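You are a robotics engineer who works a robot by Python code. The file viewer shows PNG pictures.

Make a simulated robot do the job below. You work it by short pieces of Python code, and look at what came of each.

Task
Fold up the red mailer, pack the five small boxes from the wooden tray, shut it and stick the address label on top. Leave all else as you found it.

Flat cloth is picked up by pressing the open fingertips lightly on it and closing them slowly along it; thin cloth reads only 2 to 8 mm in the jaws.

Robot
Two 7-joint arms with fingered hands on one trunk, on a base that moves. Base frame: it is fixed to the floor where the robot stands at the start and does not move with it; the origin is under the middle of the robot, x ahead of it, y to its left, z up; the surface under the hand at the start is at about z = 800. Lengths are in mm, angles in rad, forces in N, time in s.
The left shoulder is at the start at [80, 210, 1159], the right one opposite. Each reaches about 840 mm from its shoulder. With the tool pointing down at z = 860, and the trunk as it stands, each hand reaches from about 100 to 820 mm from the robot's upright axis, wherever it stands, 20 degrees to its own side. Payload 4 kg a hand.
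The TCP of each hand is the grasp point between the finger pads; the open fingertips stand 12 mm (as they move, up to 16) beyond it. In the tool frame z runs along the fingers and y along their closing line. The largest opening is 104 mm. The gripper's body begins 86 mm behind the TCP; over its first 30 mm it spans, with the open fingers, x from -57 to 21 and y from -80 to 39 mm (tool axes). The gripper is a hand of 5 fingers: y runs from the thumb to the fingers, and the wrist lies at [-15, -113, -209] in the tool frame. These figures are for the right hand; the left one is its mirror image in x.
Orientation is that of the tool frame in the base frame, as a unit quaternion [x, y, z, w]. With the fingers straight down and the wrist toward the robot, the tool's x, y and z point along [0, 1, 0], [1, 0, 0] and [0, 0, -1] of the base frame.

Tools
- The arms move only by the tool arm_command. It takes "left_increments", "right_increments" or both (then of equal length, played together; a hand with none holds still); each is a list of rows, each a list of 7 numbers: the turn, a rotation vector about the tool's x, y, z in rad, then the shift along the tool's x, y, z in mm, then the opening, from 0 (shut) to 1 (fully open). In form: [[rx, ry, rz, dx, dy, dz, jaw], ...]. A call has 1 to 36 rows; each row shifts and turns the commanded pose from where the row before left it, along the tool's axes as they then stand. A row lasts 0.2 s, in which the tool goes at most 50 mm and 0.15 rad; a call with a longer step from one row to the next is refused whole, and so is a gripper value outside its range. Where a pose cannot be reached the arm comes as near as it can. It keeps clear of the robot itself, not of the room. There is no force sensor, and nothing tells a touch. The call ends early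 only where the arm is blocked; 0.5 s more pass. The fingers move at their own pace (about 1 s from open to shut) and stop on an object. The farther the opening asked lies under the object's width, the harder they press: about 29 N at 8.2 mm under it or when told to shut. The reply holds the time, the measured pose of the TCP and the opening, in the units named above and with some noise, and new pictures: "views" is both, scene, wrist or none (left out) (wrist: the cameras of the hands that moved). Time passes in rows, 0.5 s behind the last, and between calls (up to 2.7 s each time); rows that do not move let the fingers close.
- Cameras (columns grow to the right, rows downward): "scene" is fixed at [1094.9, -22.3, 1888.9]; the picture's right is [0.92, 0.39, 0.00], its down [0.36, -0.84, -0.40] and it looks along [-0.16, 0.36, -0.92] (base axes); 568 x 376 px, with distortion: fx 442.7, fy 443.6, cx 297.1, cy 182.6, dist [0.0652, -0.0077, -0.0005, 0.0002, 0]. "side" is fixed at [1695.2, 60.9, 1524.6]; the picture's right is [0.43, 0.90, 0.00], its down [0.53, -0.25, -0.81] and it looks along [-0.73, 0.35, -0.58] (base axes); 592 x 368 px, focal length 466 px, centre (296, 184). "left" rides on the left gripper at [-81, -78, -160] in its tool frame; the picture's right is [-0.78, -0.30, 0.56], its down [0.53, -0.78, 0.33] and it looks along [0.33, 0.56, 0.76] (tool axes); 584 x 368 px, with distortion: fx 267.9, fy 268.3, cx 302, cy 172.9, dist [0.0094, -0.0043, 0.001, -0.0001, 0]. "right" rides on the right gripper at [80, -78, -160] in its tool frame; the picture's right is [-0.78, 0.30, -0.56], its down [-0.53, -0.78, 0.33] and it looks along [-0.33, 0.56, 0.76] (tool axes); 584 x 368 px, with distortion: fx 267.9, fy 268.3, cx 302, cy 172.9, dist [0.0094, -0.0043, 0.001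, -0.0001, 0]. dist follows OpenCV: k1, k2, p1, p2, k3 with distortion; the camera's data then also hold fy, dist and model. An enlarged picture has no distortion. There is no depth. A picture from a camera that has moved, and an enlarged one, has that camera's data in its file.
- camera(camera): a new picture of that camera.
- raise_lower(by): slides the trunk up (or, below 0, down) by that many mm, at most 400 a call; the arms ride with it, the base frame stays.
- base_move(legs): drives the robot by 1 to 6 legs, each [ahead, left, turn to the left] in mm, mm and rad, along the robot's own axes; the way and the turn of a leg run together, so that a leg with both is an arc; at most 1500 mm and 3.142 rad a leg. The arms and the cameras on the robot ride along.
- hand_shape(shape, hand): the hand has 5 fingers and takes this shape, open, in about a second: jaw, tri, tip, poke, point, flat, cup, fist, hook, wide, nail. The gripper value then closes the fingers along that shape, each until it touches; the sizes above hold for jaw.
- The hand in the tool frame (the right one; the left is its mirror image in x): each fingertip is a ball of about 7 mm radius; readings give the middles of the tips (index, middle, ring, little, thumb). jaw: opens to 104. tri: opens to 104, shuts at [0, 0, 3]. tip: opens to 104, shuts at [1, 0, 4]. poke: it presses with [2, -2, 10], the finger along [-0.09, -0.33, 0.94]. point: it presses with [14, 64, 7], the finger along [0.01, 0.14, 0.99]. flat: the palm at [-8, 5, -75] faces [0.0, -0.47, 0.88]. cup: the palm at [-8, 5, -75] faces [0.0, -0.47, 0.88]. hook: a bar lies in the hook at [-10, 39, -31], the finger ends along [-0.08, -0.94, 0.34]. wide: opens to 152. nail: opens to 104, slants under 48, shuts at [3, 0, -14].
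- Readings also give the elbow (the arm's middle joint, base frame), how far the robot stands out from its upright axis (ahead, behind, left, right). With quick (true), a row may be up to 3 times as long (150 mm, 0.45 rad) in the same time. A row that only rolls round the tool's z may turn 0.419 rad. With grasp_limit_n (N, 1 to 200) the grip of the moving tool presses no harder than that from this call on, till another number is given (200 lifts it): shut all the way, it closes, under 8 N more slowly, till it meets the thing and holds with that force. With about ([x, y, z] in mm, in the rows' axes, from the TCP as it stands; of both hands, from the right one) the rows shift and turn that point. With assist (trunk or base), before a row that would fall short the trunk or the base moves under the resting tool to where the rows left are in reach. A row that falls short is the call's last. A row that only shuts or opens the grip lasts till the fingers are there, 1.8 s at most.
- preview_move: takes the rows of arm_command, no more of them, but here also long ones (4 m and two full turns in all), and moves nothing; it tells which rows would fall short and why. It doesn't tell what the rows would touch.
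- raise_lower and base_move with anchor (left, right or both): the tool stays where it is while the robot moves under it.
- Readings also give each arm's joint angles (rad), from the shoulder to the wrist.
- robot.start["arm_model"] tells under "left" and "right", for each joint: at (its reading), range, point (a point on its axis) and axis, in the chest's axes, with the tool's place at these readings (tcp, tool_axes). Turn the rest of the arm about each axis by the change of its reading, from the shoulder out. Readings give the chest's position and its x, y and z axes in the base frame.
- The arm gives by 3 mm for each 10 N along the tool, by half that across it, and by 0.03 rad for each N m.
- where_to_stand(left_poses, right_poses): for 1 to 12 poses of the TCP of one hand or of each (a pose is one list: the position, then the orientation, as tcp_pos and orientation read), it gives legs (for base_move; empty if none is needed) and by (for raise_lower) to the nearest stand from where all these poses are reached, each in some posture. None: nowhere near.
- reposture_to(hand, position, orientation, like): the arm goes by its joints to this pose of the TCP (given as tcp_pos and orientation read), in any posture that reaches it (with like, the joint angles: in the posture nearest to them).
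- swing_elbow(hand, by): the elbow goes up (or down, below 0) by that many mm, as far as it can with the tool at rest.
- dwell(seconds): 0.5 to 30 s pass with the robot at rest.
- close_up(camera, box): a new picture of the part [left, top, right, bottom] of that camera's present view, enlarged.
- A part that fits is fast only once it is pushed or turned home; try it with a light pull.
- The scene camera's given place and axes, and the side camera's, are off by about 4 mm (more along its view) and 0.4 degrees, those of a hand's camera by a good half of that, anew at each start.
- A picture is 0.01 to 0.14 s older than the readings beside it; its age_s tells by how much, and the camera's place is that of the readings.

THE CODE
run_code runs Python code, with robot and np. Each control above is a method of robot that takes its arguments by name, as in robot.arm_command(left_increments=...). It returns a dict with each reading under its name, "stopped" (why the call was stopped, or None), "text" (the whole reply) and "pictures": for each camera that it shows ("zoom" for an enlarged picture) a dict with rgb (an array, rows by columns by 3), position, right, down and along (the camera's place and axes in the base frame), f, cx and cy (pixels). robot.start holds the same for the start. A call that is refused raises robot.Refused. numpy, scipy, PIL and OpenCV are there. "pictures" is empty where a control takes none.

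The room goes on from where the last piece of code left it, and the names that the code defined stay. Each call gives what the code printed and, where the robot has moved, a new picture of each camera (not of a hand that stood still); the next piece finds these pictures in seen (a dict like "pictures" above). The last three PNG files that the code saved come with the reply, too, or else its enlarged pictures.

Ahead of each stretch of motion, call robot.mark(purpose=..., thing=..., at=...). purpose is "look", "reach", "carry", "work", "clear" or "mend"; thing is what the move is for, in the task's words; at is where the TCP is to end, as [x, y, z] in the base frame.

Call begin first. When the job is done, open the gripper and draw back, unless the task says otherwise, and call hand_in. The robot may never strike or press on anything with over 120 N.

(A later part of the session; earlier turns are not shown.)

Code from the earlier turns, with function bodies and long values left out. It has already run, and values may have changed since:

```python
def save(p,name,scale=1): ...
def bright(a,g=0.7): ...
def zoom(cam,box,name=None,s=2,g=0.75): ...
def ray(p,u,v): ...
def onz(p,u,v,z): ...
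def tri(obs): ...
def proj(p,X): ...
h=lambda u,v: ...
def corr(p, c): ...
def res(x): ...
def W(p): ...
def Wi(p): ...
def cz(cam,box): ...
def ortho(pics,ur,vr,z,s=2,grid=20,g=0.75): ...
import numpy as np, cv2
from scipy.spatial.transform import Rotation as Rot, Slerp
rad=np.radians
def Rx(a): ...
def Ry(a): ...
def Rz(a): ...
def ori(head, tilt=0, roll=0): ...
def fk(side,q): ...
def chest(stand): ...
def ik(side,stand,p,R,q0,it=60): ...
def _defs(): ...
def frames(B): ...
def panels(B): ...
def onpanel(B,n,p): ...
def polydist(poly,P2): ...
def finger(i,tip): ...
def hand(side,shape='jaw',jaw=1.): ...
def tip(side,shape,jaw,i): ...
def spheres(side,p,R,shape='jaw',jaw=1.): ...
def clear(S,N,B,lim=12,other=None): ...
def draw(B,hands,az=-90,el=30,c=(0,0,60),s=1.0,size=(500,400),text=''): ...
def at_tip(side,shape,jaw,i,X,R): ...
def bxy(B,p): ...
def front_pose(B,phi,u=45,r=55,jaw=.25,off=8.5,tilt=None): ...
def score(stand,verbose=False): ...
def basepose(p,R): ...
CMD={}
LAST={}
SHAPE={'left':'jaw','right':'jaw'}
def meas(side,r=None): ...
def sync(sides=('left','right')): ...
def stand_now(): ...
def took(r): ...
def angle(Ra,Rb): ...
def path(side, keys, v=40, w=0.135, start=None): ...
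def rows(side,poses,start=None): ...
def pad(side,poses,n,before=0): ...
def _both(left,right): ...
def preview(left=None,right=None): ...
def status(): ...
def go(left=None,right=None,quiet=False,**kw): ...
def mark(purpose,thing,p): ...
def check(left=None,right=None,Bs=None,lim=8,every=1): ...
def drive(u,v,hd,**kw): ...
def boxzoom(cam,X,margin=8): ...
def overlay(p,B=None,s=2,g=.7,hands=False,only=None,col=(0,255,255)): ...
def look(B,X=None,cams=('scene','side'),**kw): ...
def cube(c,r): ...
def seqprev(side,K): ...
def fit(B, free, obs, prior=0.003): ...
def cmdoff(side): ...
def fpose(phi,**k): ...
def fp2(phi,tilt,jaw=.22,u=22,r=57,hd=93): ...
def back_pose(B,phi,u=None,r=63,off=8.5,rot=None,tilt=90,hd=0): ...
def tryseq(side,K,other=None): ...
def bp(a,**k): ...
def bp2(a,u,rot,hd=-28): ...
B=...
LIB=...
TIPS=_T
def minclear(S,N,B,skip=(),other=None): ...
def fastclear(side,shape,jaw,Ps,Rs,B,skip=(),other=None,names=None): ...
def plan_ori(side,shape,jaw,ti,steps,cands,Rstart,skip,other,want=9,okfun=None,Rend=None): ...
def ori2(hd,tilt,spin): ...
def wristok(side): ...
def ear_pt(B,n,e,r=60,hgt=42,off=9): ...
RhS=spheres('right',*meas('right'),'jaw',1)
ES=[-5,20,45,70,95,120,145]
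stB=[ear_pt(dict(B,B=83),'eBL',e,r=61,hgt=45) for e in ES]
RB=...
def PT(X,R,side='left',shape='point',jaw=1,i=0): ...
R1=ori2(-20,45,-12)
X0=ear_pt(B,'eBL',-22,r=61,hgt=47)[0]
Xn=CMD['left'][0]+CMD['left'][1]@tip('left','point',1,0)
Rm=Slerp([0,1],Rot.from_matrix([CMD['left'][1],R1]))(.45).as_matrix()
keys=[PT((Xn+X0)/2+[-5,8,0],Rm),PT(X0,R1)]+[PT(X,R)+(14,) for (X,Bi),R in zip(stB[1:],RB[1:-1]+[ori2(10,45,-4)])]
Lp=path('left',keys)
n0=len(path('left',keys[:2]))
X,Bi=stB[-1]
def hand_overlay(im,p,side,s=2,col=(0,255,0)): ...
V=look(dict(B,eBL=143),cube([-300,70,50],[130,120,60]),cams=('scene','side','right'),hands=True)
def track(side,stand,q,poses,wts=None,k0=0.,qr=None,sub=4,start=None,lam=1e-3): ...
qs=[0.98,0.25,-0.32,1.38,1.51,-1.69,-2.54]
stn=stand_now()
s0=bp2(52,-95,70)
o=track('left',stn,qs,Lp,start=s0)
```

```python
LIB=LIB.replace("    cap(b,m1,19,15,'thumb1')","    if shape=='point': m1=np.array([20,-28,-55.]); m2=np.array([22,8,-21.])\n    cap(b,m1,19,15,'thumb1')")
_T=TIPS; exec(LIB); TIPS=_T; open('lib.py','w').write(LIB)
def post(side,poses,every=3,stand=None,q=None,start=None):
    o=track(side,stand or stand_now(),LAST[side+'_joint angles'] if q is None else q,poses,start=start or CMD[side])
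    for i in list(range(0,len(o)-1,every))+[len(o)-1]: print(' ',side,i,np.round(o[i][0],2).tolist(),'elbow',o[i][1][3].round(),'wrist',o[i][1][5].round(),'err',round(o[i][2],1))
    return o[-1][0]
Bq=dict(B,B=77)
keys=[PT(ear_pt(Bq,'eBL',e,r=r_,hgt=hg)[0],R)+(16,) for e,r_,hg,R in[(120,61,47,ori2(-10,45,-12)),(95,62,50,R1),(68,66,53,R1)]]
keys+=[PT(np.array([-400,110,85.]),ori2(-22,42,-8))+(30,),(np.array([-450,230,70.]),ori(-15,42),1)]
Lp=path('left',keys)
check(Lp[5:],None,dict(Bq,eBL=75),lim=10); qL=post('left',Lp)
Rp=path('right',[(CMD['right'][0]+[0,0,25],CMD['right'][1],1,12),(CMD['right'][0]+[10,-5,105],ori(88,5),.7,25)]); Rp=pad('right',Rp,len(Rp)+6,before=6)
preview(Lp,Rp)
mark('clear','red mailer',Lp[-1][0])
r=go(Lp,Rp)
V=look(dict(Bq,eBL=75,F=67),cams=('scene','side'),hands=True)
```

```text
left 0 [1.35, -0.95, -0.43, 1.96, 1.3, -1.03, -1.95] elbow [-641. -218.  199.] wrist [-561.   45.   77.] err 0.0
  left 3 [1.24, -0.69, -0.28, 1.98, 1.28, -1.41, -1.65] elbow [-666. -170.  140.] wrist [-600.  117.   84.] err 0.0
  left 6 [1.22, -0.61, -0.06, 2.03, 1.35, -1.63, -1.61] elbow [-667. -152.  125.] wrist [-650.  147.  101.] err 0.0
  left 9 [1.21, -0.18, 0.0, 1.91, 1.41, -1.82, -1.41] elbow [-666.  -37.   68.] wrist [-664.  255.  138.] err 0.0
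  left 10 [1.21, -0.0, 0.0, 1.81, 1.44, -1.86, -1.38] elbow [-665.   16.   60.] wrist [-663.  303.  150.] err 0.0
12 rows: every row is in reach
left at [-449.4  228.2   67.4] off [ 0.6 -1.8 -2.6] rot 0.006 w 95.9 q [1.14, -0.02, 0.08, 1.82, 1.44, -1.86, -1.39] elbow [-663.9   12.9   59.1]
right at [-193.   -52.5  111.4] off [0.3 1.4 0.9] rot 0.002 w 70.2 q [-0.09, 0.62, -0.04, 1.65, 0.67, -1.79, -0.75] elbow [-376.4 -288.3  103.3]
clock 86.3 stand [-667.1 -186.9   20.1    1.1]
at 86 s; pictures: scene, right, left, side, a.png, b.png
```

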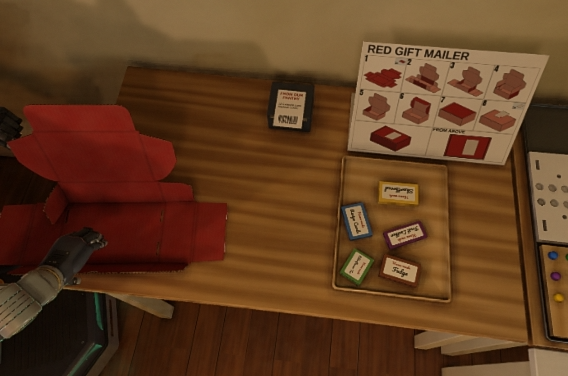

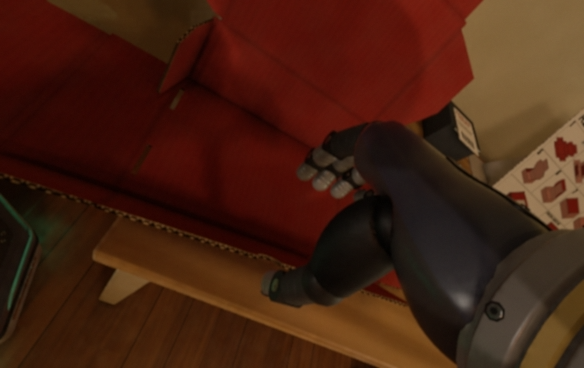

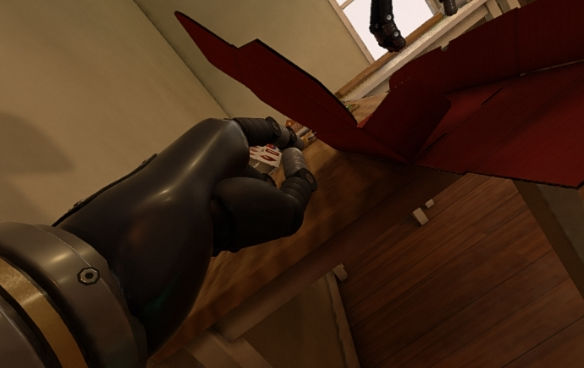

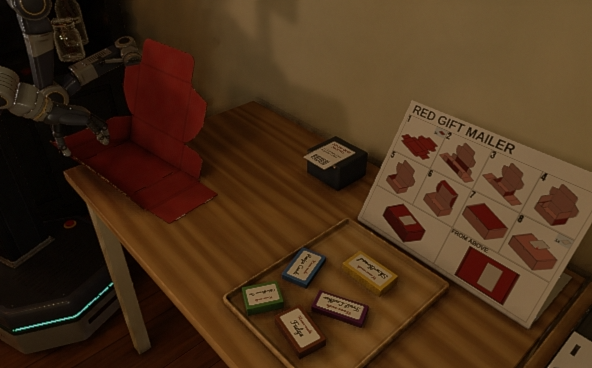

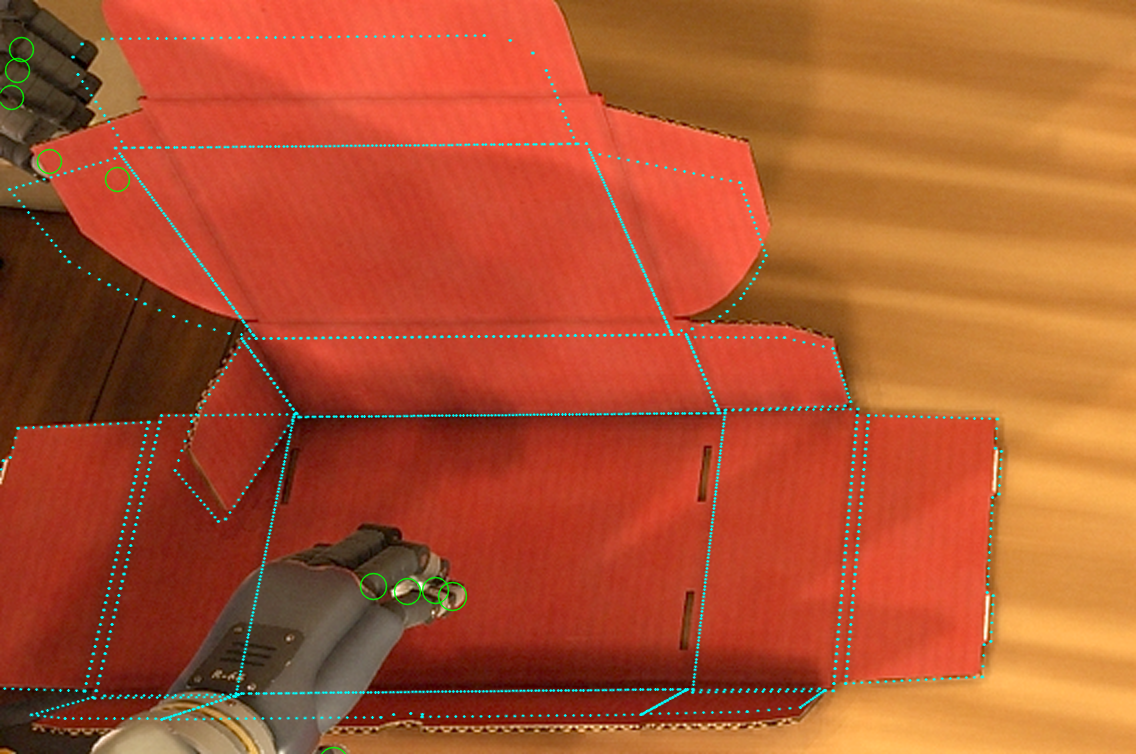

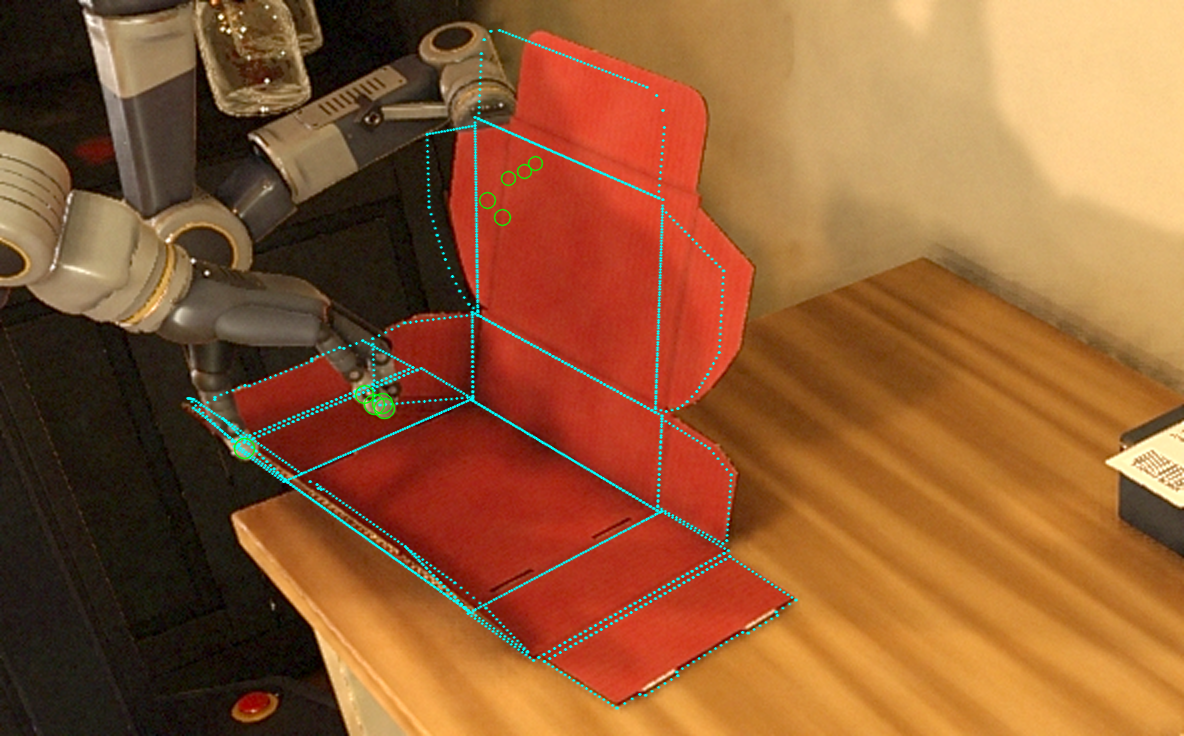

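```python
a,b=V['scene'],V['side']
B=fit(dict(B,B=72,eBL=76,F=63),['u','v','yaw','F','B','lid','tuck','eBL'],[(a,'base',(119,-26.5,1.5),(690,592)),(a,'base',(119,60,1.5),(708,446)),(a,'base',(-119,60,1.5),(295,449)),(a,'iR',(284,76,1.5),(997,418)),(a,'iR',(284,-76,1.5),(982,676)),(a,'iL',(-284,76,1.5),(17,428)),
(a,'eFR',(199.5,-141),(802,718)),(a,'eFL',(-199.5,-141),(32,724)),(a,'eBR',(199.5,141),(833,338)),(a,'eBL',(-199.5,141),(191,452)),(a,'eBL',(-199.5,88.5),(226,511)),(a,'wR',(182,287),(749,141)),(a,'wL',(-182,287),(32,147)),(a,'lid',(114.5,317.3),(601,94)),(a,'lid',(114.5,159),(674,317)),(b,'wR',(182,287),(754,266)),(b,'tuck',(-87.5,388),(546,31))])
def side_pts(B,n,al,be,d=53,split=.5,offF=8.5,hT=38,offT=10):
    s=-1 if n=='L' else 1; Bi=dict(B,**{'s'+n:al,'p'+n:be*split,'i'+n:be*(1-split)})
    return onpanel(Bi,'i'+n,(s*(209+d),0,-offF)),onpanel(Bi,'s'+n,(s*(125.3+hT),0,-offT)),Bi
Bs=dict(B,u=-110,v=0,yaw=0,F=88,B=72,eBL=90,eFL=90)
for al,be in[(0,0),(30,10),(60,15),(88,20),(88,50),(85,80),(82,100),(82,120),(84,140),(86,160),(89,176)]:
    Fg,Th,Bi=side_pts(Bs,'L',al,be); d=Fg-Th; print(al,be,(Fg-[-235.3,0,0])[[0,2]],(Th-[-235.3,0,0])[[0,2]],'gap',round(np.linalg.norm(d)),'tilt',round(np.degrees(np.arctan2(d[2],d[0]))))
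```

```text
{'u': -197.0, 'v': 45.5, 'yaw': 6.7, 'F': 61.6, 'B': 69.7, 'lid': -0.6, 'tuck': -0.2, 'eBL': 82.6} res mm [0.9 0.3 0.6 0.8 0.6 1.1 1.2 0.7 0.6 1.4 1.2 0.1 0.3 0.8 1.4 1.7 0.9]
0 0 [-136.7   -7. ] [-38.   -8.5] gap 99 tilt 179
30 10 [-118.2   71.4] [-37.9  11.8] gap 100 tilt 143
60 15 [-63.  123.4] [-27.7  29.4] gap 100 tilt 111
88 20 [  6.5 138.1] [-11.3  39.1] gap 101 tilt 80
88 50 [ 33.5 126.4] [-11.3  39.1] gap 98 tilt 63
85 80 [ 46.  105.7] [-13.3  38.5] gap 90 tilt 49
82 100 [46.9 89.4] [-15.2  37.7] gap 81 tilt 40
82 120 [46.7 70. ] [-15.2  37.7] gap 70 tilt 28
84 140 [41.8 50.4] [-13.9  38.2] gap 57 tilt 12
86 160 [30.2 35.1] [-12.6  38.7] gap 43 tilt -5
89 176 [18.2 27. ] [-10.7  39.3] gap 31 tilt -23
at 86 s; pictures: none, as the robot has not moved
```

```python
def ride(pose,s0,s1):
    Q=Rz(s1[2]-s0[2]); return (np.array([s1[0],s1[1],s1[3]])+Q@(pose[0]-[s0[0],s0[1],s0[3]]),Q@pose[1],pose[2])
def h1_pose(B,F,u=22,r=44,jaw=0.,lag=0):
    X=onpanel(dict(B,F=F),'F',(u,-81.3-r,0)); R=ori(90+B['yaw'],90-F+lag); return X-R@np.array([0,-1,3.]),R,jaw
def roll_pose(B,n,al,be,d,tilt,jaw,v=-8,off=9):
    side='left' if n=='L' else 'right'; Fg,Th,Bi=side_pts(B,n,al,be,d,offF=off); R=ori(B['yaw']+(0 if n=='L' else 180),tilt)
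    t=tip(side,'jaw',jaw,1); t[0]=0
    return (Fg+Rz(B['yaw'])@[0,v,0]-R@t,R,jaw),Bi
def thumb_gap(B,n,pose,Bi):
    side='left' if n=='L' else 'right'; T=pose[0]+pose[1]@tip(side,'jaw',pose[2],4); R,t=frames(Bi)['s'+n]; L=(T-t)@R; return round(abs(L[0])-125.3),round(-L[2]-10,1)
ROLL=[(-7,0,50,88,.9),(0,0,50,88,.9),(20,5,52,92,.85),(40,10,53,92,.75),(60,14,53,88,.7),(76,17,53,80,.7),(89,22,53,72,.75),(88,48,53,58,.8),(84,76,52,46,.72),(82,98,50,38,.62),(84,116,49,28,.52),(88,137,48,14,.38),(90,158,48,3,.24),(90,174,48,0,.1)]
S2=(-570,-410,45,0); Bs=dict(B,u=-110,v=0,yaw=0,F=88,B=72,eBL=90,eFL=90)
RH=spheres('right',*h1_pose(Bs,88)[:2],'jaw',0)
RP=[]
for al,be,d,tl,j in ROLL:
    ps,Bi=roll_pose(Bs,'L',al,be,d,tl,j); RP.append(ps); print(al,be,ps[0],thumb_gap(Bs,'L',ps,Bi),clear(*spheres('left',ps[0],ps[1],'jaw',j),Bi if al>=0 else Bs,6,RH))
stF=[ear_pt(dict(Bs,F=76,eBL=80),'eFL',e,r=61,hgt=45) for e in ES]
_sn=stand_now; stand_now=lambda:S2; Byaw=B['yaw']; B['yaw']=0
cands=[((hd,t,sp),ori2(hd,t,sp)) for hd in range(-10,71,10) for t in range(15,66,10) for sp in range(-48,73,12)]
L0=ride(CMD['left'],_sn(),S2); print(L0[0])
RF=plan_ori('left','point',1,0,stF,cands,L0[1],('indextip','index3','index2'),spheres('right',*h1_pose(Bs,76)[:2],'jaw',0),want=16,okfun=wristok('left'),Rend=RP[0][1])
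stand_now=_sn; B['yaw']=Byaw
seq=path('left',[PT(X,R) for (X,Bi),R in zip(stF,RF)]+[(np.array([-420,-10,60.]),ori(5,60),1),(np.array([-440,-8,-60.]),ori(0,85),.9)]+RP,start=L0)
post('left',seq,4,S2,start=L0)
R0_=ride(CMD['right'],_sn(),S2); print(R0_[0])
post('right',path('right',[h1_pose(B,62),h1_pose(Bs,76),h1_pose(Bs,88)],start=R0_),3,S2,start=R0_)
```

```text
-7 0 [-372.8   -8.   -77.4] (153, np.float64(106.0)) {}
0 0 [-374.9   -8.   -61.1] (139, np.float64(107.5)) {'iL': (-8.2, 'middle2')}
20 5 [-367.    -8.    -7.1] (99, np.float64(90.7)) {'iL': (-0.4, 'middle2')}
40 10 [-342.4   -8.    44.4] (77, np.float64(59.4)) {'iL': (0.5, 'middletip')}
60 14 [-305.2   -8.    79.6] (64, np.float64(33.1)) {'iL': (0.5, 'middletip')}
76 17 [-272.3   -8.    94.2] (57, np.float64(19.4)) {'iL': (0.5, 'middletip')}
89 22 [-242.9   -8.    95.3] (49, np.float64(9.2)) {'iL': (0.5, 'middletip')}
88 48 [-232.8   -8.    88.9] (45, np.float64(10.4)) {'iL': (0.5, 'middletip')}
84 76 [-227.9   -8.    80.8] (47, np.float64(7.7)) {'iL': (0.5, 'middletip')}
82 98 [-225.2   -8.    70.8] (45, np.float64(4.0)) {'sL': (5.5, 'thumbtip'), 'iL': (0.5, 'middletip')}
84 116 [-221.1   -8.    61.5] (43, np.float64(1.1)) {'sL': (2.6, 'thumbtip'), 'iL': (0.5, 'middletip')}
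88 137 [-218.7   -8.    51.1] (41, np.float64(-1.8)) {'eFL': (4.2, 'thumbtip'), 'sL': (-0.3, 'thumbtip'), 'iL': (0.5, 'middletip')}
90 158 [-222.3   -8.    41.8] (36, np.float64(-2.7)) {'eFL': (1.8, 'thumbtip'), 'sL': (-1.2, 'thumbtip'), 'iL': (0.5, 'middletip')}
90 174 [-227.    -8.    36.2] (32, np.float64(-5.1)) {'eFL': (-0.6, 'thumbtip'), 'sL': (-3.6, 'thumbtip'), 'iL': (0.5, 'middletip')}
[-548.4   59.5   68.9]
[((30, 45, 12), 16.6), ((30, 45, 12), 21.9), ((30, 45, 12), 15.1), ((30, 45, 24), 16.8), ((30, 45, 24), 18.5), ((30, 45, 24), 17.5), ((20, 35, 24), 16.4)]
  left 0 [1.11, -0.19, 0.04, 1.91, 1.41, -1.77, -1.46] elbow [-637. -278.   68.] wrist [-741.   -4.  134.] err 0.0
  left 4 [1.06, -0.7, -0.19, 2.03, 1.3, -1.38, -1.83] elbow [-609. -408.  141.] wrist [-641. -113.   94.] err 0.0
  left 8 [1.09, -0.89, -0.38, 1.97, 1.27, -1.12, -2.08] elbow [-597. -443.  184.] wrist [-579. -163.   76.] err 0.0
  left 12 [1.12, -0.95, -0.44, 1.93, 1.3, -1.03, -2.22] elbow [-587. -451.  198.] wrist [-556. -180.   71.] err 0.0
  left 16 [1.22, -0.67, -0.66, 1.91, 1.1, -1.04, -1.94] elbow [-589. -392.  133.] wrist [-539.  -99.   93.] err 0.0
  left 20 [1.34, -0.52, -1.02, 1.79, 0.93, -0.89, -1.79] elbow [-592. -351.  105.] wrist [-475.  -74.  104.] err 0.0
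  left 24 [1.57, -0.39, -1.31, 1.77, 0.8, -1.07, -1.52] elbow [-591. -306.   84.] wrist [-462.  -39.  131.] err 0.0
  left 28 [1.47, -0.44, -0.76, 1.85, 1.2, -1.46, -1.7] elbow [-584. -324.   93.] wrist [-578.  -23.  102.] err 0.0
  left 32 [1.58, -0.37, -0.53, 1.73, 1.51, -1.77, -1.7] elbow [-580. -303.   86.] wrist [-661.  -14.   58.] err 0.0
  left 36 [1.6, -0.12, -0.64, 1.04, 1.79, -1.9, -2.12] elbow [-632. -251.   64.] wrist [-667.    1.  -96.] err 0.0
  left 40 [0.9, 0.24, -0.86, 0.38, 2.59, -1.86, -2.61] elbow [-684. -150.   65.] wrist [-603.    7. -178.] err 0.0
  left 44 [1.1, 0.09, -0.84, 0.75, 2.45, -1.75, -2.42] elbow [-680. -199.   60.] wrist [-575.    7. -132.] err 0.0
  left 48 [1.14, -0.05, -0.82, 1.15, 2.32, -1.51, -2.22] elbow [-666. -240.   61.] wrist [-537.    7.  -53.] err 0.0
  left 52 [1.05, -0.02, -0.92, 1.42, 2.16, -1.07, -2.04] elbow [-672. -230.   60.] wrist [-489.    7.   31.] err 0.0
  left 56 [1.01, 0.04, -0.98, 1.59, 1.75, -0.81, -1.63] elbow [-679. -209.   59.] wrist [-472.    7.   94.] err 0.0
  left 60 [0.94, 0.19, -1.06, 1.7, 1.24, -0.74, -1.04] elbow [-687. -163.   63.] wrist [-454.    7.  150.] err 0.0
  left 64 [0.76, 0.41, -1.05, 1.71, 0.87, -0.86, -0.52] elbow [-677.  -97.   81.] wrist [-418.    7.  194.] err 0.0
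  left 68 [0.57, 0.64, -1.03, 1.62, 0.75, -1.1, -0.21] elbow [-643.  -38.  113.] wrist [-370.    7.  232.] err 0.0
  left 71 [0.48, 0.75, -1.04, 1.54, 0.75, -1.26, -0.12] elbow [-619.  -15.  134.] wrist [-340.    7.  246.] err 0.0
[-196.1  -90.1  109.4]
  right 0 [-0.11, 0.53, -0.02, 1.61, 0.67, -1.58, -0.79] elbow [-281. -400.   90.] wrist [-133. -209.  268.] err 0.0
  right 3 [-0.1, 0.3, 0.09, 1.57, 0.86, -1.14, -0.96] elbow [-322. -449.   67.] wrist [-125. -249.  175.] err 0.0
  right 6 [-0.01, 0.53, 0.07, 1.48, 0.54, -1.44, -0.76] elbow [-271. -408.   90.] wrist [ -73. -236.  237.] err 0.0
  right 7 [-0.03, 0.62, 0.02, 1.4, 0.44, -1.51, -0.68] elbow [-256. -388.  104.] wrist [ -73. -203.  254.] err 0.0
at 86 s; pictures: none, as the robot has not moved
```

```python
_sn=stand_now; stand_now=lambda:S2; Byaw=B['yaw']; B['yaw']=0
RH76=spheres('right',*h1_pose(Bs,76)[:2],'jaw',0)
cands=[((hd,t,sp),ori2(hd,t,sp)) for hd in range(-10,21,10) for t in range(15,66,10) for sp in range(-96,97,12)]
stF=[ear_pt(dict(Bs,F=76,eBL=80),'eFL',e,r=62,hgt=45) for e in ES]
RFp=plan_ori('left','point',1,0,stF,cands,L0[1],('indextip','index3','index2'),RH76,want=13,okfun=wristok('left'),Rend=RP[0][1])
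RFj=plan_ori('left','jaw',0,0,stF,cands,L0[1],('indextip','index3','thumbtip','middletip'),RH76,want=8,okfun=wristok('left'),Rend=RP[0][1])
stand_now=_sn; B['yaw']=Byaw
post('left',path('left',[PT(X,R) for (X,Bi),R in zip(stF,RFp)],start=L0),5,S2,start=L0)
leg=drive(*S2[:3]); print(leg)
# where the hands ride during the leg
s0=stand_now()
for f in (.25,.5,.75):
    th=leg[2]*f; d=np.array([[np.sin(th),np.cos(th)-1],[1-np.cos(th),np.sin(th)]])/th@np.array(leg[:2])*f; s1=(*(np.array(s0[:2])+(Rz(s0[2])@[*d,0])[:2]),s0[2]+np.degrees(th),s0[3])
    print([ (ride(CMD[s],s0,s1)[0].round(),clear(*spheres(s,*ride(CMD[s],s0,s1)[:2],SHAPE[s],CMD[s][2]),B,25)) for s in CMD])
```

```text
[((20, 45, 12), 15.0), ((20, 45, 12), 15.4), ((20, 45, 24), 12.7), ((20, 45, 24), 17.0), ((20, 45, 24), 18.8), ((20, 45, 24), 17.7), ((20, 45, 24), 14.0)]
[((20, 55, 0), -1.6), ((10, 55, -12), -3.3), ((20, 65, -36), 0.2), ((20, 65, -36), 7.4), ((20, 65, -24), 9.6), ((20, 65, -12), 7.9), ((10, 55, -12), 6.2)]
  left 0 [1.11, -0.17, 0.04, 1.9, 1.41, -1.78, -1.46] elbow [-639. -274.   67.] wrist [-742.    1.  134.] err 0.0
  left 5 [1.02, -0.66, -0.25, 1.99, 1.29, -1.35, -1.83] elbow [-620. -401.  133.] wrist [-625. -104.   87.] err 0.0
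  left 10 [1.03, -0.74, -0.43, 1.92, 1.24, -1.14, -1.99] elbow [-617. -419.  151.] wrist [-570. -133.   72.] err 0.0
  left 15 [1.06, -0.49, -0.55, 1.88, 1.19, -1.18, -1.87] elbow [-629. -359.  102.] wrist [-561.  -67.   89.] err 0.0
  left 20 [1.04, -0.14, -0.95, 1.7, 1.16, -0.82, -1.63] elbow [-664. -264.   64.] wrist [-477.  -31.   99.] err 0.0
  left 21 [1.02, -0.13, -1.01, 1.68, 1.14, -0.73, -1.6] elbow [-667. -260.   63.] wrist [-460.  -44.   96.] err 0.0
[-38.60567381177354, -242.19578906914995, 0.43405100704213173]
[(array([-481.,  192.,   70.]), {}), (array([-195.,  -63.,  110.]), {})]
[(array([-508.,  150.,   70.]), {}), (array([-197.,  -72.,  110.]), {})]
[(array([-531.,  106.,   70.]), {}), (array([-197.,  -81.,  110.]), {})]
at 86 s; pictures: none, as the robot has not moved
```

```python
def base(u,v,hd,**kw):
    s0=stand_now(); r=took(robot.base_move(legs=[drive(u,v,hd)],**kw)); s1=stand_now()
    for s in CMD:
        if kw.get('anchor') not in(s,'both'): CMD[s]=(*meas(s),CMD[s][2])
    status(); return r
mark('reach','front wall of the red mailer',R0_[0])
r=base(*S2[:3])
g=h1_pose(B,62,u=24,r=45,jaw=.45,lag=-6); e=onpanel(B,'F',(24,-181.3,0))-onpanel(B,'F',(24,-81.3,0)); e/=100
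Rp=path('right',[(g[0]+e*50,g[1],.5,25),g+(15,)])
check(None,Rp,B,lim=10); post('right',Rp)
V=look(B,cams=('scene','side'),hands=True)
```

```text
left at [-545.1   57.    68.2] off [0. 0. 0.] rot 0.0 w 95.9 q [1.14, -0.02, 0.08, 1.82, 1.44, -1.86, -1.38] elbow [-647.8 -228.    60.5]
right at [-194.6  -91.7  111.6] off [0. 0. 0.] rot 0.0 w 70.2 q [-0.09, 0.62, -0.04, 1.65, 0.67, -1.79, -0.75] elbow [-262.8 -382.2  104.6]
clock 88.6 stand [-567.7 -411.5   44.9    0.8]
  right 0 [-0.07, 0.56, -0.0, 1.65, 0.68, -1.67, -0.76] elbow [-269. -398.   96.] wrist [-121. -226.  292.] err 0.0
  right 3 [-0.09, 0.38, 0.07, 1.68, 0.73, -1.34, -0.79] elbow [-303. -434.   74.] wrist [-122. -254.  233.] err 0.0
  right 6 [-0.12, 0.36, 0.06, 1.57, 0.73, -1.22, -0.85] elbow [-310. -437.   72.] wrist [-125. -234.  196.] err 0.0
at 89 s; pictures: scene, right, left, side, a.png, b.png
```

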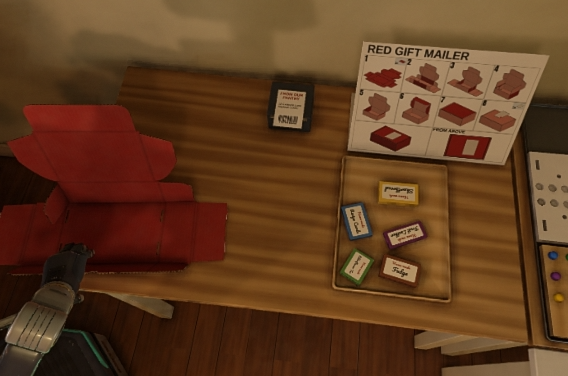

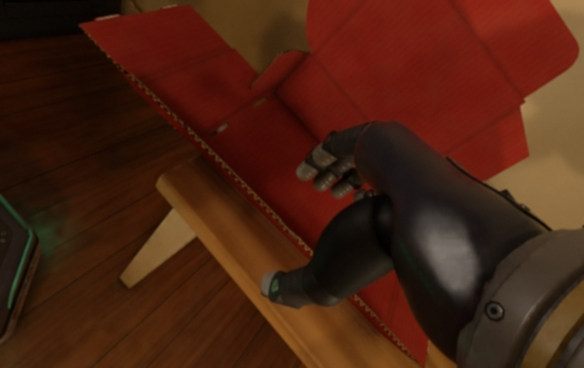

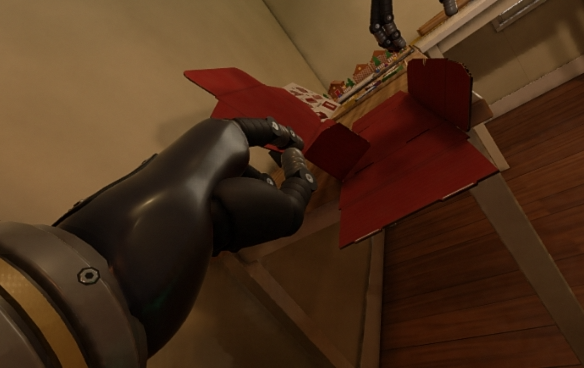

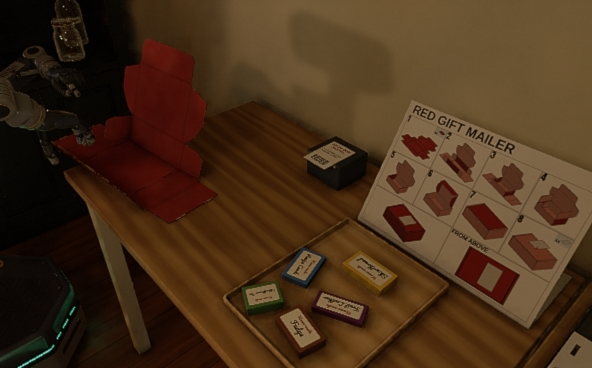

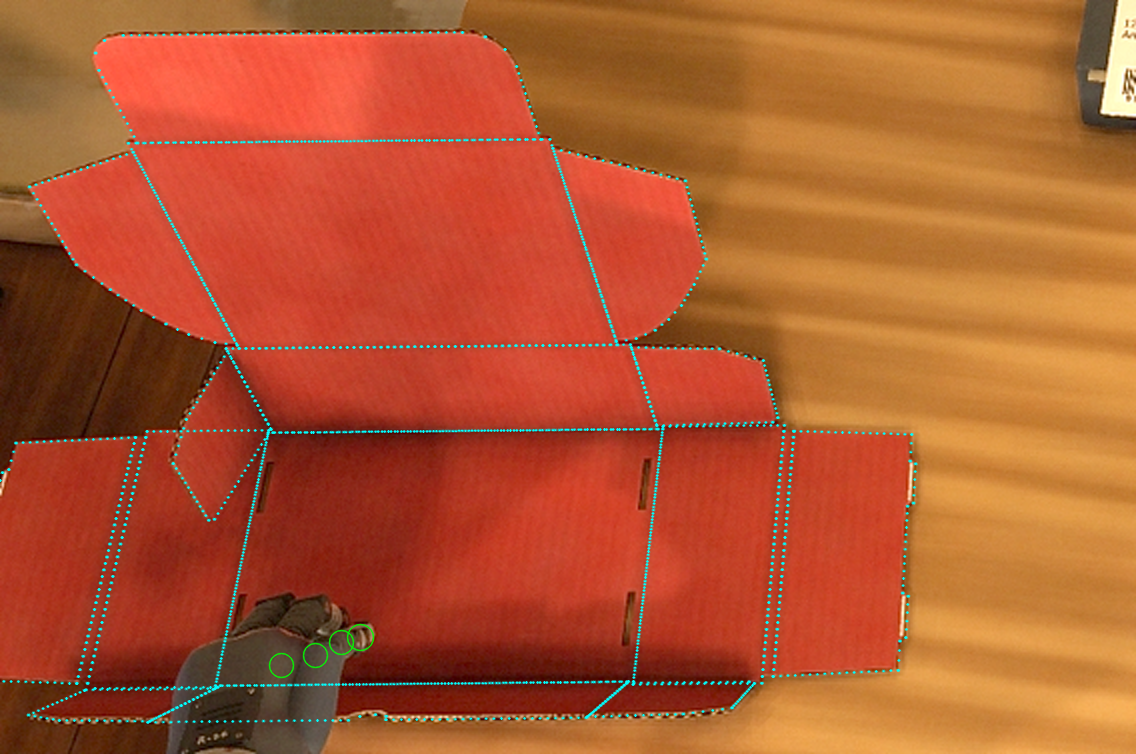

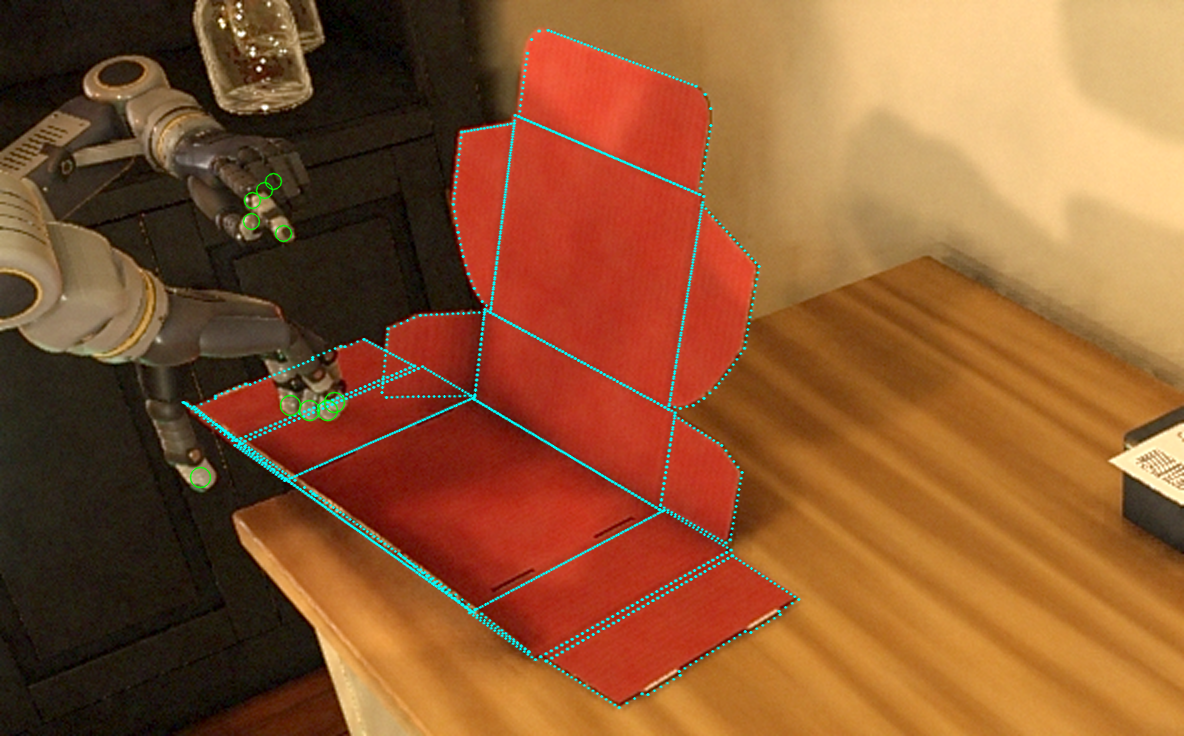

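```python
mark('reach','front wall of the red mailer',g[0])
Rp+=[(g[0],g[1],0.)]
r=go(None,Rp,grasp_limit_n=28); print(LAST['right_fingertips'])
Bt=dict(B,u=-110,v=2,yaw=0,F=76)
g2=h1_pose(Bt,76,u=24,r=45,lag=-6)
Rp=path('right',[g2],v=14,w=.05)
mark('carry','red mailer',g2[0])
r=go(None,Rp); print(LAST['right_fingertips'])
V=look(Bt,cams=('scene','side'),hands=True)
```

```text
left at [-545.2   57.4   67.8] off [-0.1  0.3 -0.4] rot 0.003 w 95.9 q [1.14, -0.02, 0.08, 1.82, 1.44, -1.86, -1.38] elbow [-647.8 -228.    60.5]
right at [-160.   -51.6   44.9] off [1.3 2.1 0.5] rot 0.004 w 0.2 q [-0.11, 0.36, 0.06, 1.58, 0.74, -1.23, -0.86] elbow [-312.1 -434.7   71.2]
clock 92.7 stand [-567.6 -411.6   44.9    0.8]
[[6.9, 4.2, 4.3], [-11.2, 4.3, 4.5], [-28.3, 3.4, 0.2], [-43.3, 3.5, -11.5], [-0.3, -9.5, 2.9]]
left at [-545.3   57.3   67.9] off [-0.1  0.2 -0.3] rot 0.003 w 95.9 q [1.14, -0.02, 0.08, 1.82, 1.44, -1.86, -1.38] elbow [-647.8 -228.    60.5]
right at [-86.2 -89.8  48.8] off [-0.2 -0.2  0.5] rot 0.004 w 0.2 q [-0.0, 0.54, 0.06, 1.48, 0.54, -1.46, -0.75] elbow [-270.8 -403.8   91.8]
clock 94.5 stand [-567.6 -411.6   44.9    0.8]
[[5.9, 4.4, 2.5], [-12.7, 2.8, 4.4], [-27.2, 1.1, 0.3], [-42.8, 2.6, -12.4], [1.1, -8.2, 2.6]]
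at 94 s; pictures: scene, right, side, a.png, b.png
```

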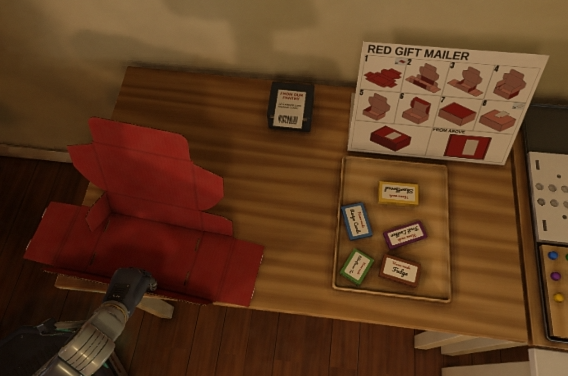

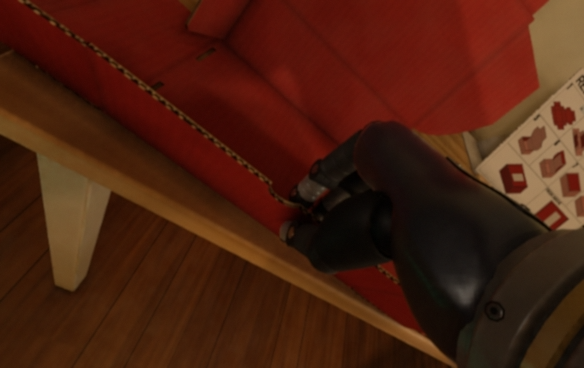

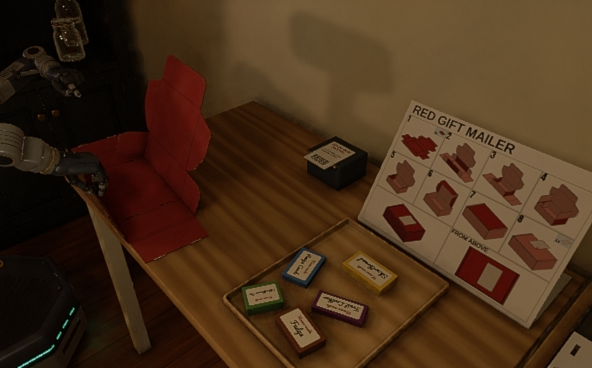

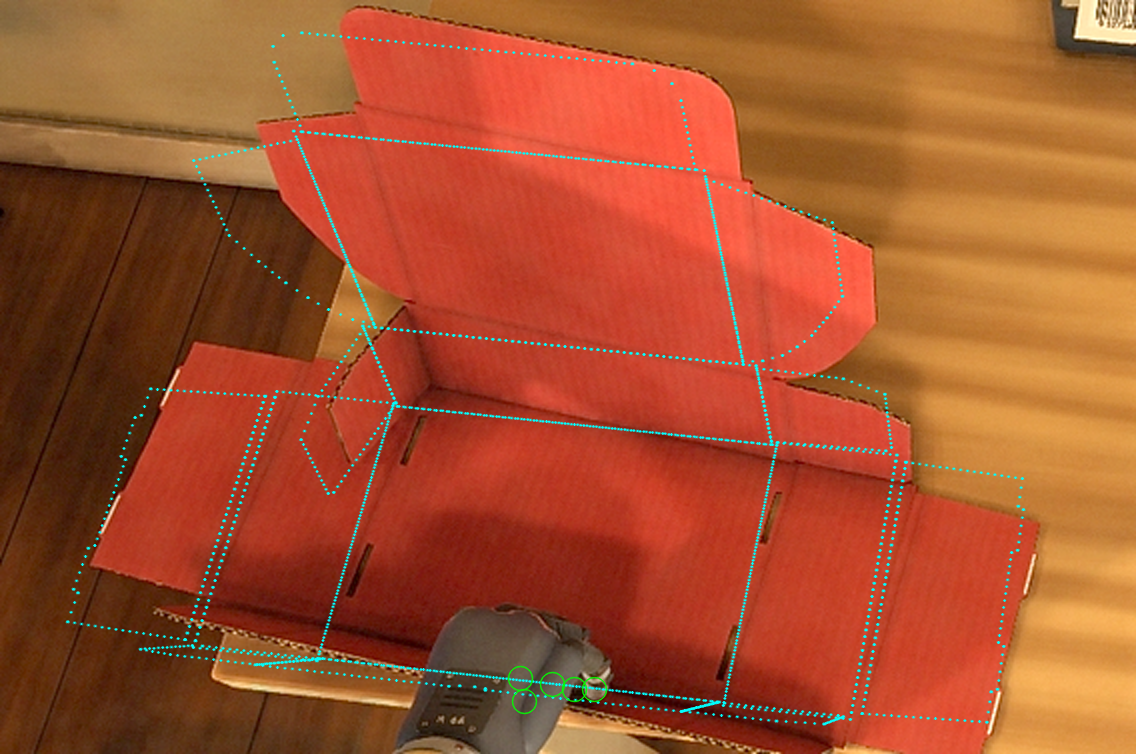

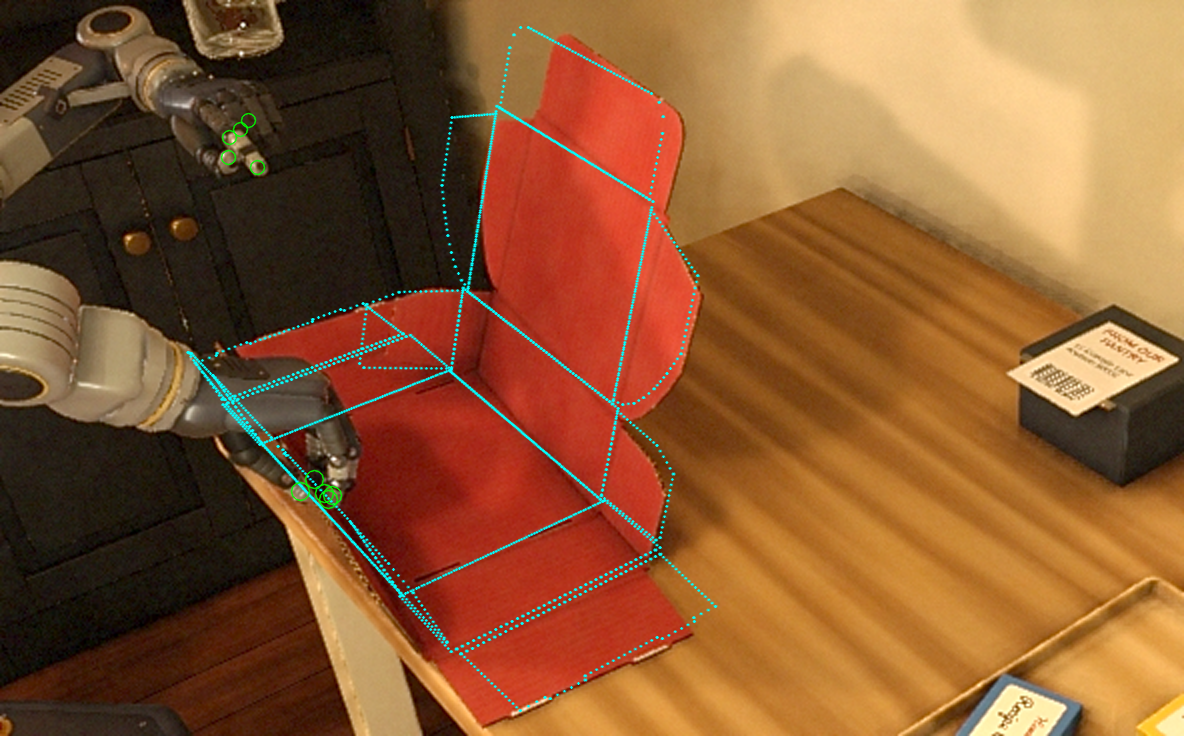

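```python
a,b=V['scene'],V['side']
B=fit(dict(Bt,yaw=-7,F=68),['u','v','yaw','F','B','lid','eBL','z','rx'],[(a,'base',(119,60,1.5),(779,492)),(a,'base',(119,-60,1.5),(721,679)),(a,'base',(-119,26.5,1.5),(404,464)),(a,'base',(-119,-26.5,1.5),(370,544)),(a,'base',(-119,-60,1.5),(350,596)),(a,'iR',(284,76,1.5),(1039,523)),(a,'iL',(-284,76,1.5),(194,343)),(a,'iL',(-284,-76,1.5),(91,565)),
(a,'eFL',(-199.5,-141),(154,608)),(a,'eBR',(199.5,141),(910,424)),(a,'eBL',(-199.5,141),(329,406)),(a,'eBL',(-199.5,88.5),(351,460)),(a,'wR',(182,287),(873,248)),(a,'wL',(-182,287),(259,123)),(a,'lid',(114.5,317.3),(752,183)),(b,'wR',(182,287),(702,296)),(b,'iR',(284,76,1.5),(692,631)),(b,'iR',(284,-76,1.5),(485,724))],prior=.03)
p,R=meas('right'); Rf,tf=frames(B)['F']; print((p+np.array(LAST['right_fingertips'])@R.T-tf)@Rf)
save(overlay(a,B),'a.png'); c=cz('right',[0,0,583,367]); save(overlay(c,B),'b.png')
```

```text
{'u': -101.0, 'v': 5.9, 'yaw': -6.2, 'F': 73.7, 'B': 67.6, 'lid': 0.4, 'eBL': 81.3, 'z': 0.3, 'rx': 0.1} res mm [0.4 0.8 0.4 0.5 0.2 1.1 1.4 1.  0.3 1.2 0.  1.4 0.3 1.3 0.4 0.9 1.9 3.3]
[[  18.7 -127.     4.8]
 [  37.4 -124.8    5. ]
 [  52.  -128.6    5.4]
 [  67.5 -140.5   10.3]
 [  24.9 -128.5   -7.1]]
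at 94 s; pictures: a.png, b.png
```

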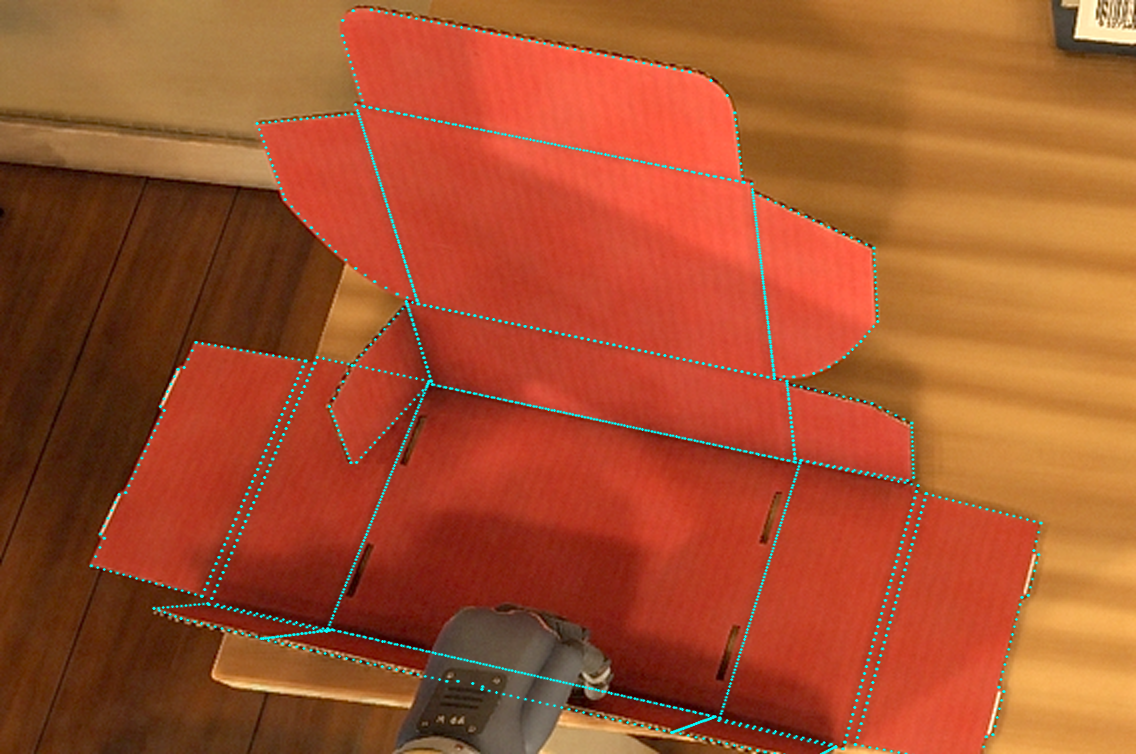

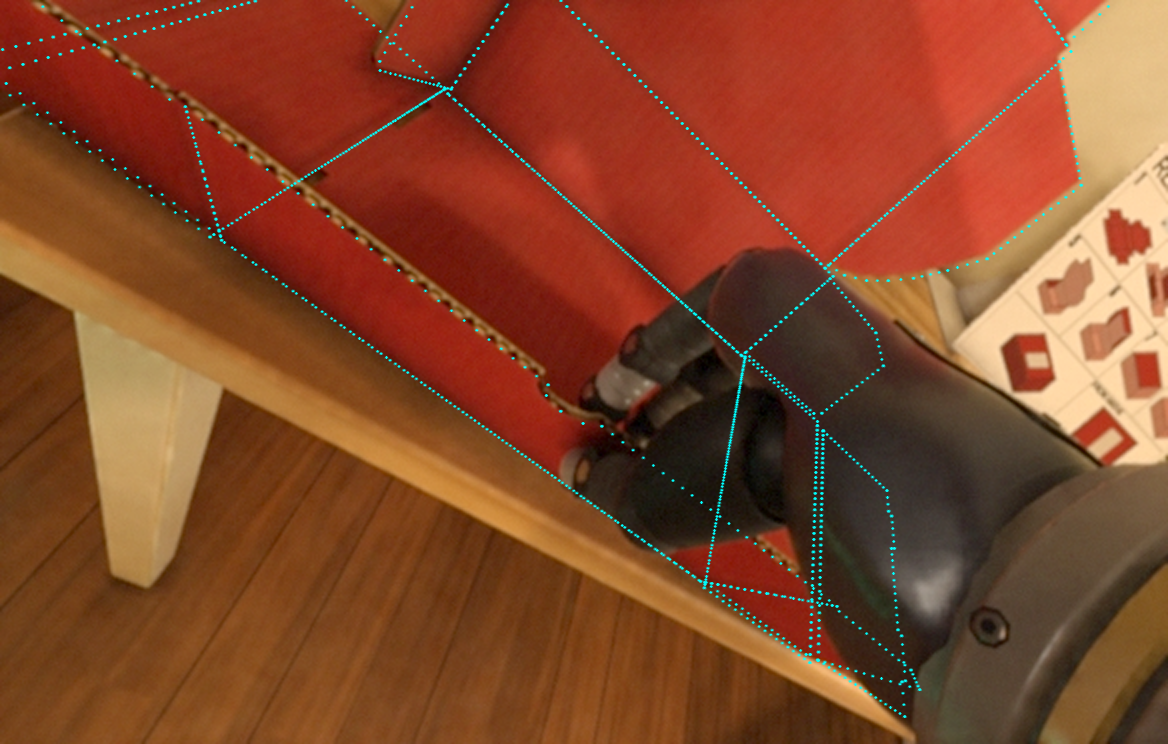

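```python
def about(pose,pt,axis,deg):
    Q=Rot.from_rotvec(np.array(axis)/np.linalg.norm(axis)*rad(deg)).as_matrix(); return (pt+Q@(pose[0]-pt),Q@pose[1],pose[2])
cr=onpanel(B,'base',(0,-81.3,0)); ua=Rz(B['yaw'])@[1,0,0]
k1=about(CMD['right'],cr,-ua,7); k2=about(CMD['right'],cr,-ua,14.5); k3=(k2[0]+[0,0,-4.5],k2[1],0.)
Rp=path('right',[k1,k2,k3+(2.5,)],v=6,w=.06)
Bq=dict(B,F=87)
RH=spheres('right',k2[0],k2[1],'jaw',0)
ESF=[-5,20,45,70,95,120,140,156]
stF=[ear_pt(Bq,'eFL',e,r=61,hgt=45) for e in ESF]
cands=[((hd,t,sp),ori2(hd,t,sp)) for hd in range(-20,31,10) for t in range(25,66,10) for sp in range(-36,61,12)]
RF=plan_ori('left','point',1,0,stF,cands,CMD['left'][1],('indextip','index3','index2'),RH,want=14,okfun=wristok('left'),Rend=ori(-6,70))
Xp=ear_pt(Bq,'eFL',-22,r=63,hgt=47)[0]
Lp=path('left',[PT(np.array([-440,-20,105.]),RF[0]),PT(Xp+[-40,-12,18],RF[0]),PT(Xp,RF[0])+(20,)])
check(Lp,None,Bq,lim=12); check(Lp,None,B,lim=8); post('left',Lp); preview(Lp,Rp)
```

```text
[((10, 35, 0), 13.6), ((10, 35, 0), 20.2), ((10, 35, 0), 19.7), ((10, 35, 0), 20.6), ((10, 35, 0), 21.0), ((10, 35, 0), 20.8), ((10, 35, 0), 15.9), ((10, 35, 12), 10.2)]
  left 0 [1.1, -0.1, 0.04, 1.92, 1.39, -1.85, -1.37] elbow [-643. -255.   64.] wrist [-742.   12.  160.] err 0.0
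  left 3 [0.96, -0.46, -0.17, 2.15, 1.18, -1.57, -1.45] elbow [-636. -359.  101.] wrist [-647.  -64.  156.] err 0.0
  left 6 [0.91, -0.54, -0.44, 2.04, 1.03, -1.25, -1.5] elbow [-646. -379.  113.] wrist [-572.  -88.  123.] err 0.0
  left 7 [0.92, -0.49, -0.5, 1.98, 1.02, -1.2, -1.47] elbow [-648. -365.  103.] wrist [-557.  -78.  115.] err 0.0
8 rows: every row is in reach
at 94 s; pictures: scene, side
```

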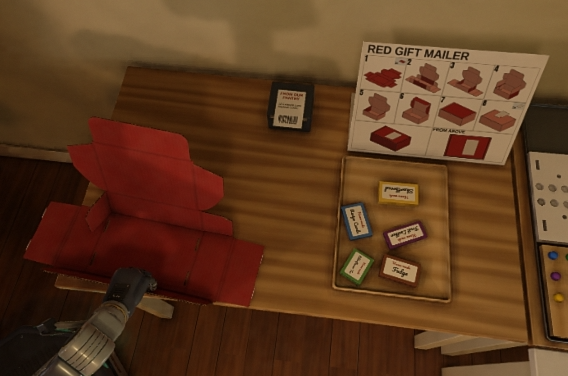

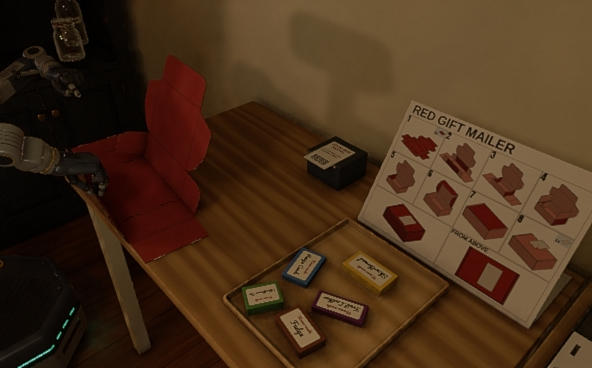

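```python
mark('reach','front ear of the red mailer',Lp[-1][0])
r=go(Lp,Rp); print(LAST['right_fingertips'])
V=look(Bq,cube([-130,0,40],[230,130,50]),cams=('scene','side','right'),hands=True)
```

```text
left at [-345.1  -77.3    9.7] off [-1.5  1.9  0.7] rot 0.008 w 95.9 q [0.26, -0.41, -0.1, 1.99, 1.13, -0.92, -1.32] elbow [-733.7 -324.7   93.8]
right at [-84.2 -76.1  49.5] off [0.5 1.6 4.2] rot 0.003 w 0.2 q [-0.04, 0.74, -0.02, 1.27, 0.38, -1.6, -0.62] elbow [-238.1 -366.7  123.5]
clock 98.1 stand [-567.6 -411.6   44.9    0.9]
[[5.9, 4.4, 2.5], [-9.9, 2.2, 4.7], [-27.2, 1.1, 0.3], [-42.8, 2.6, -12.4], [-0.1, -7.3, 3.2]]
at 98 s; pictures: scene, right, left, side, a.png, b.png, c.png
```

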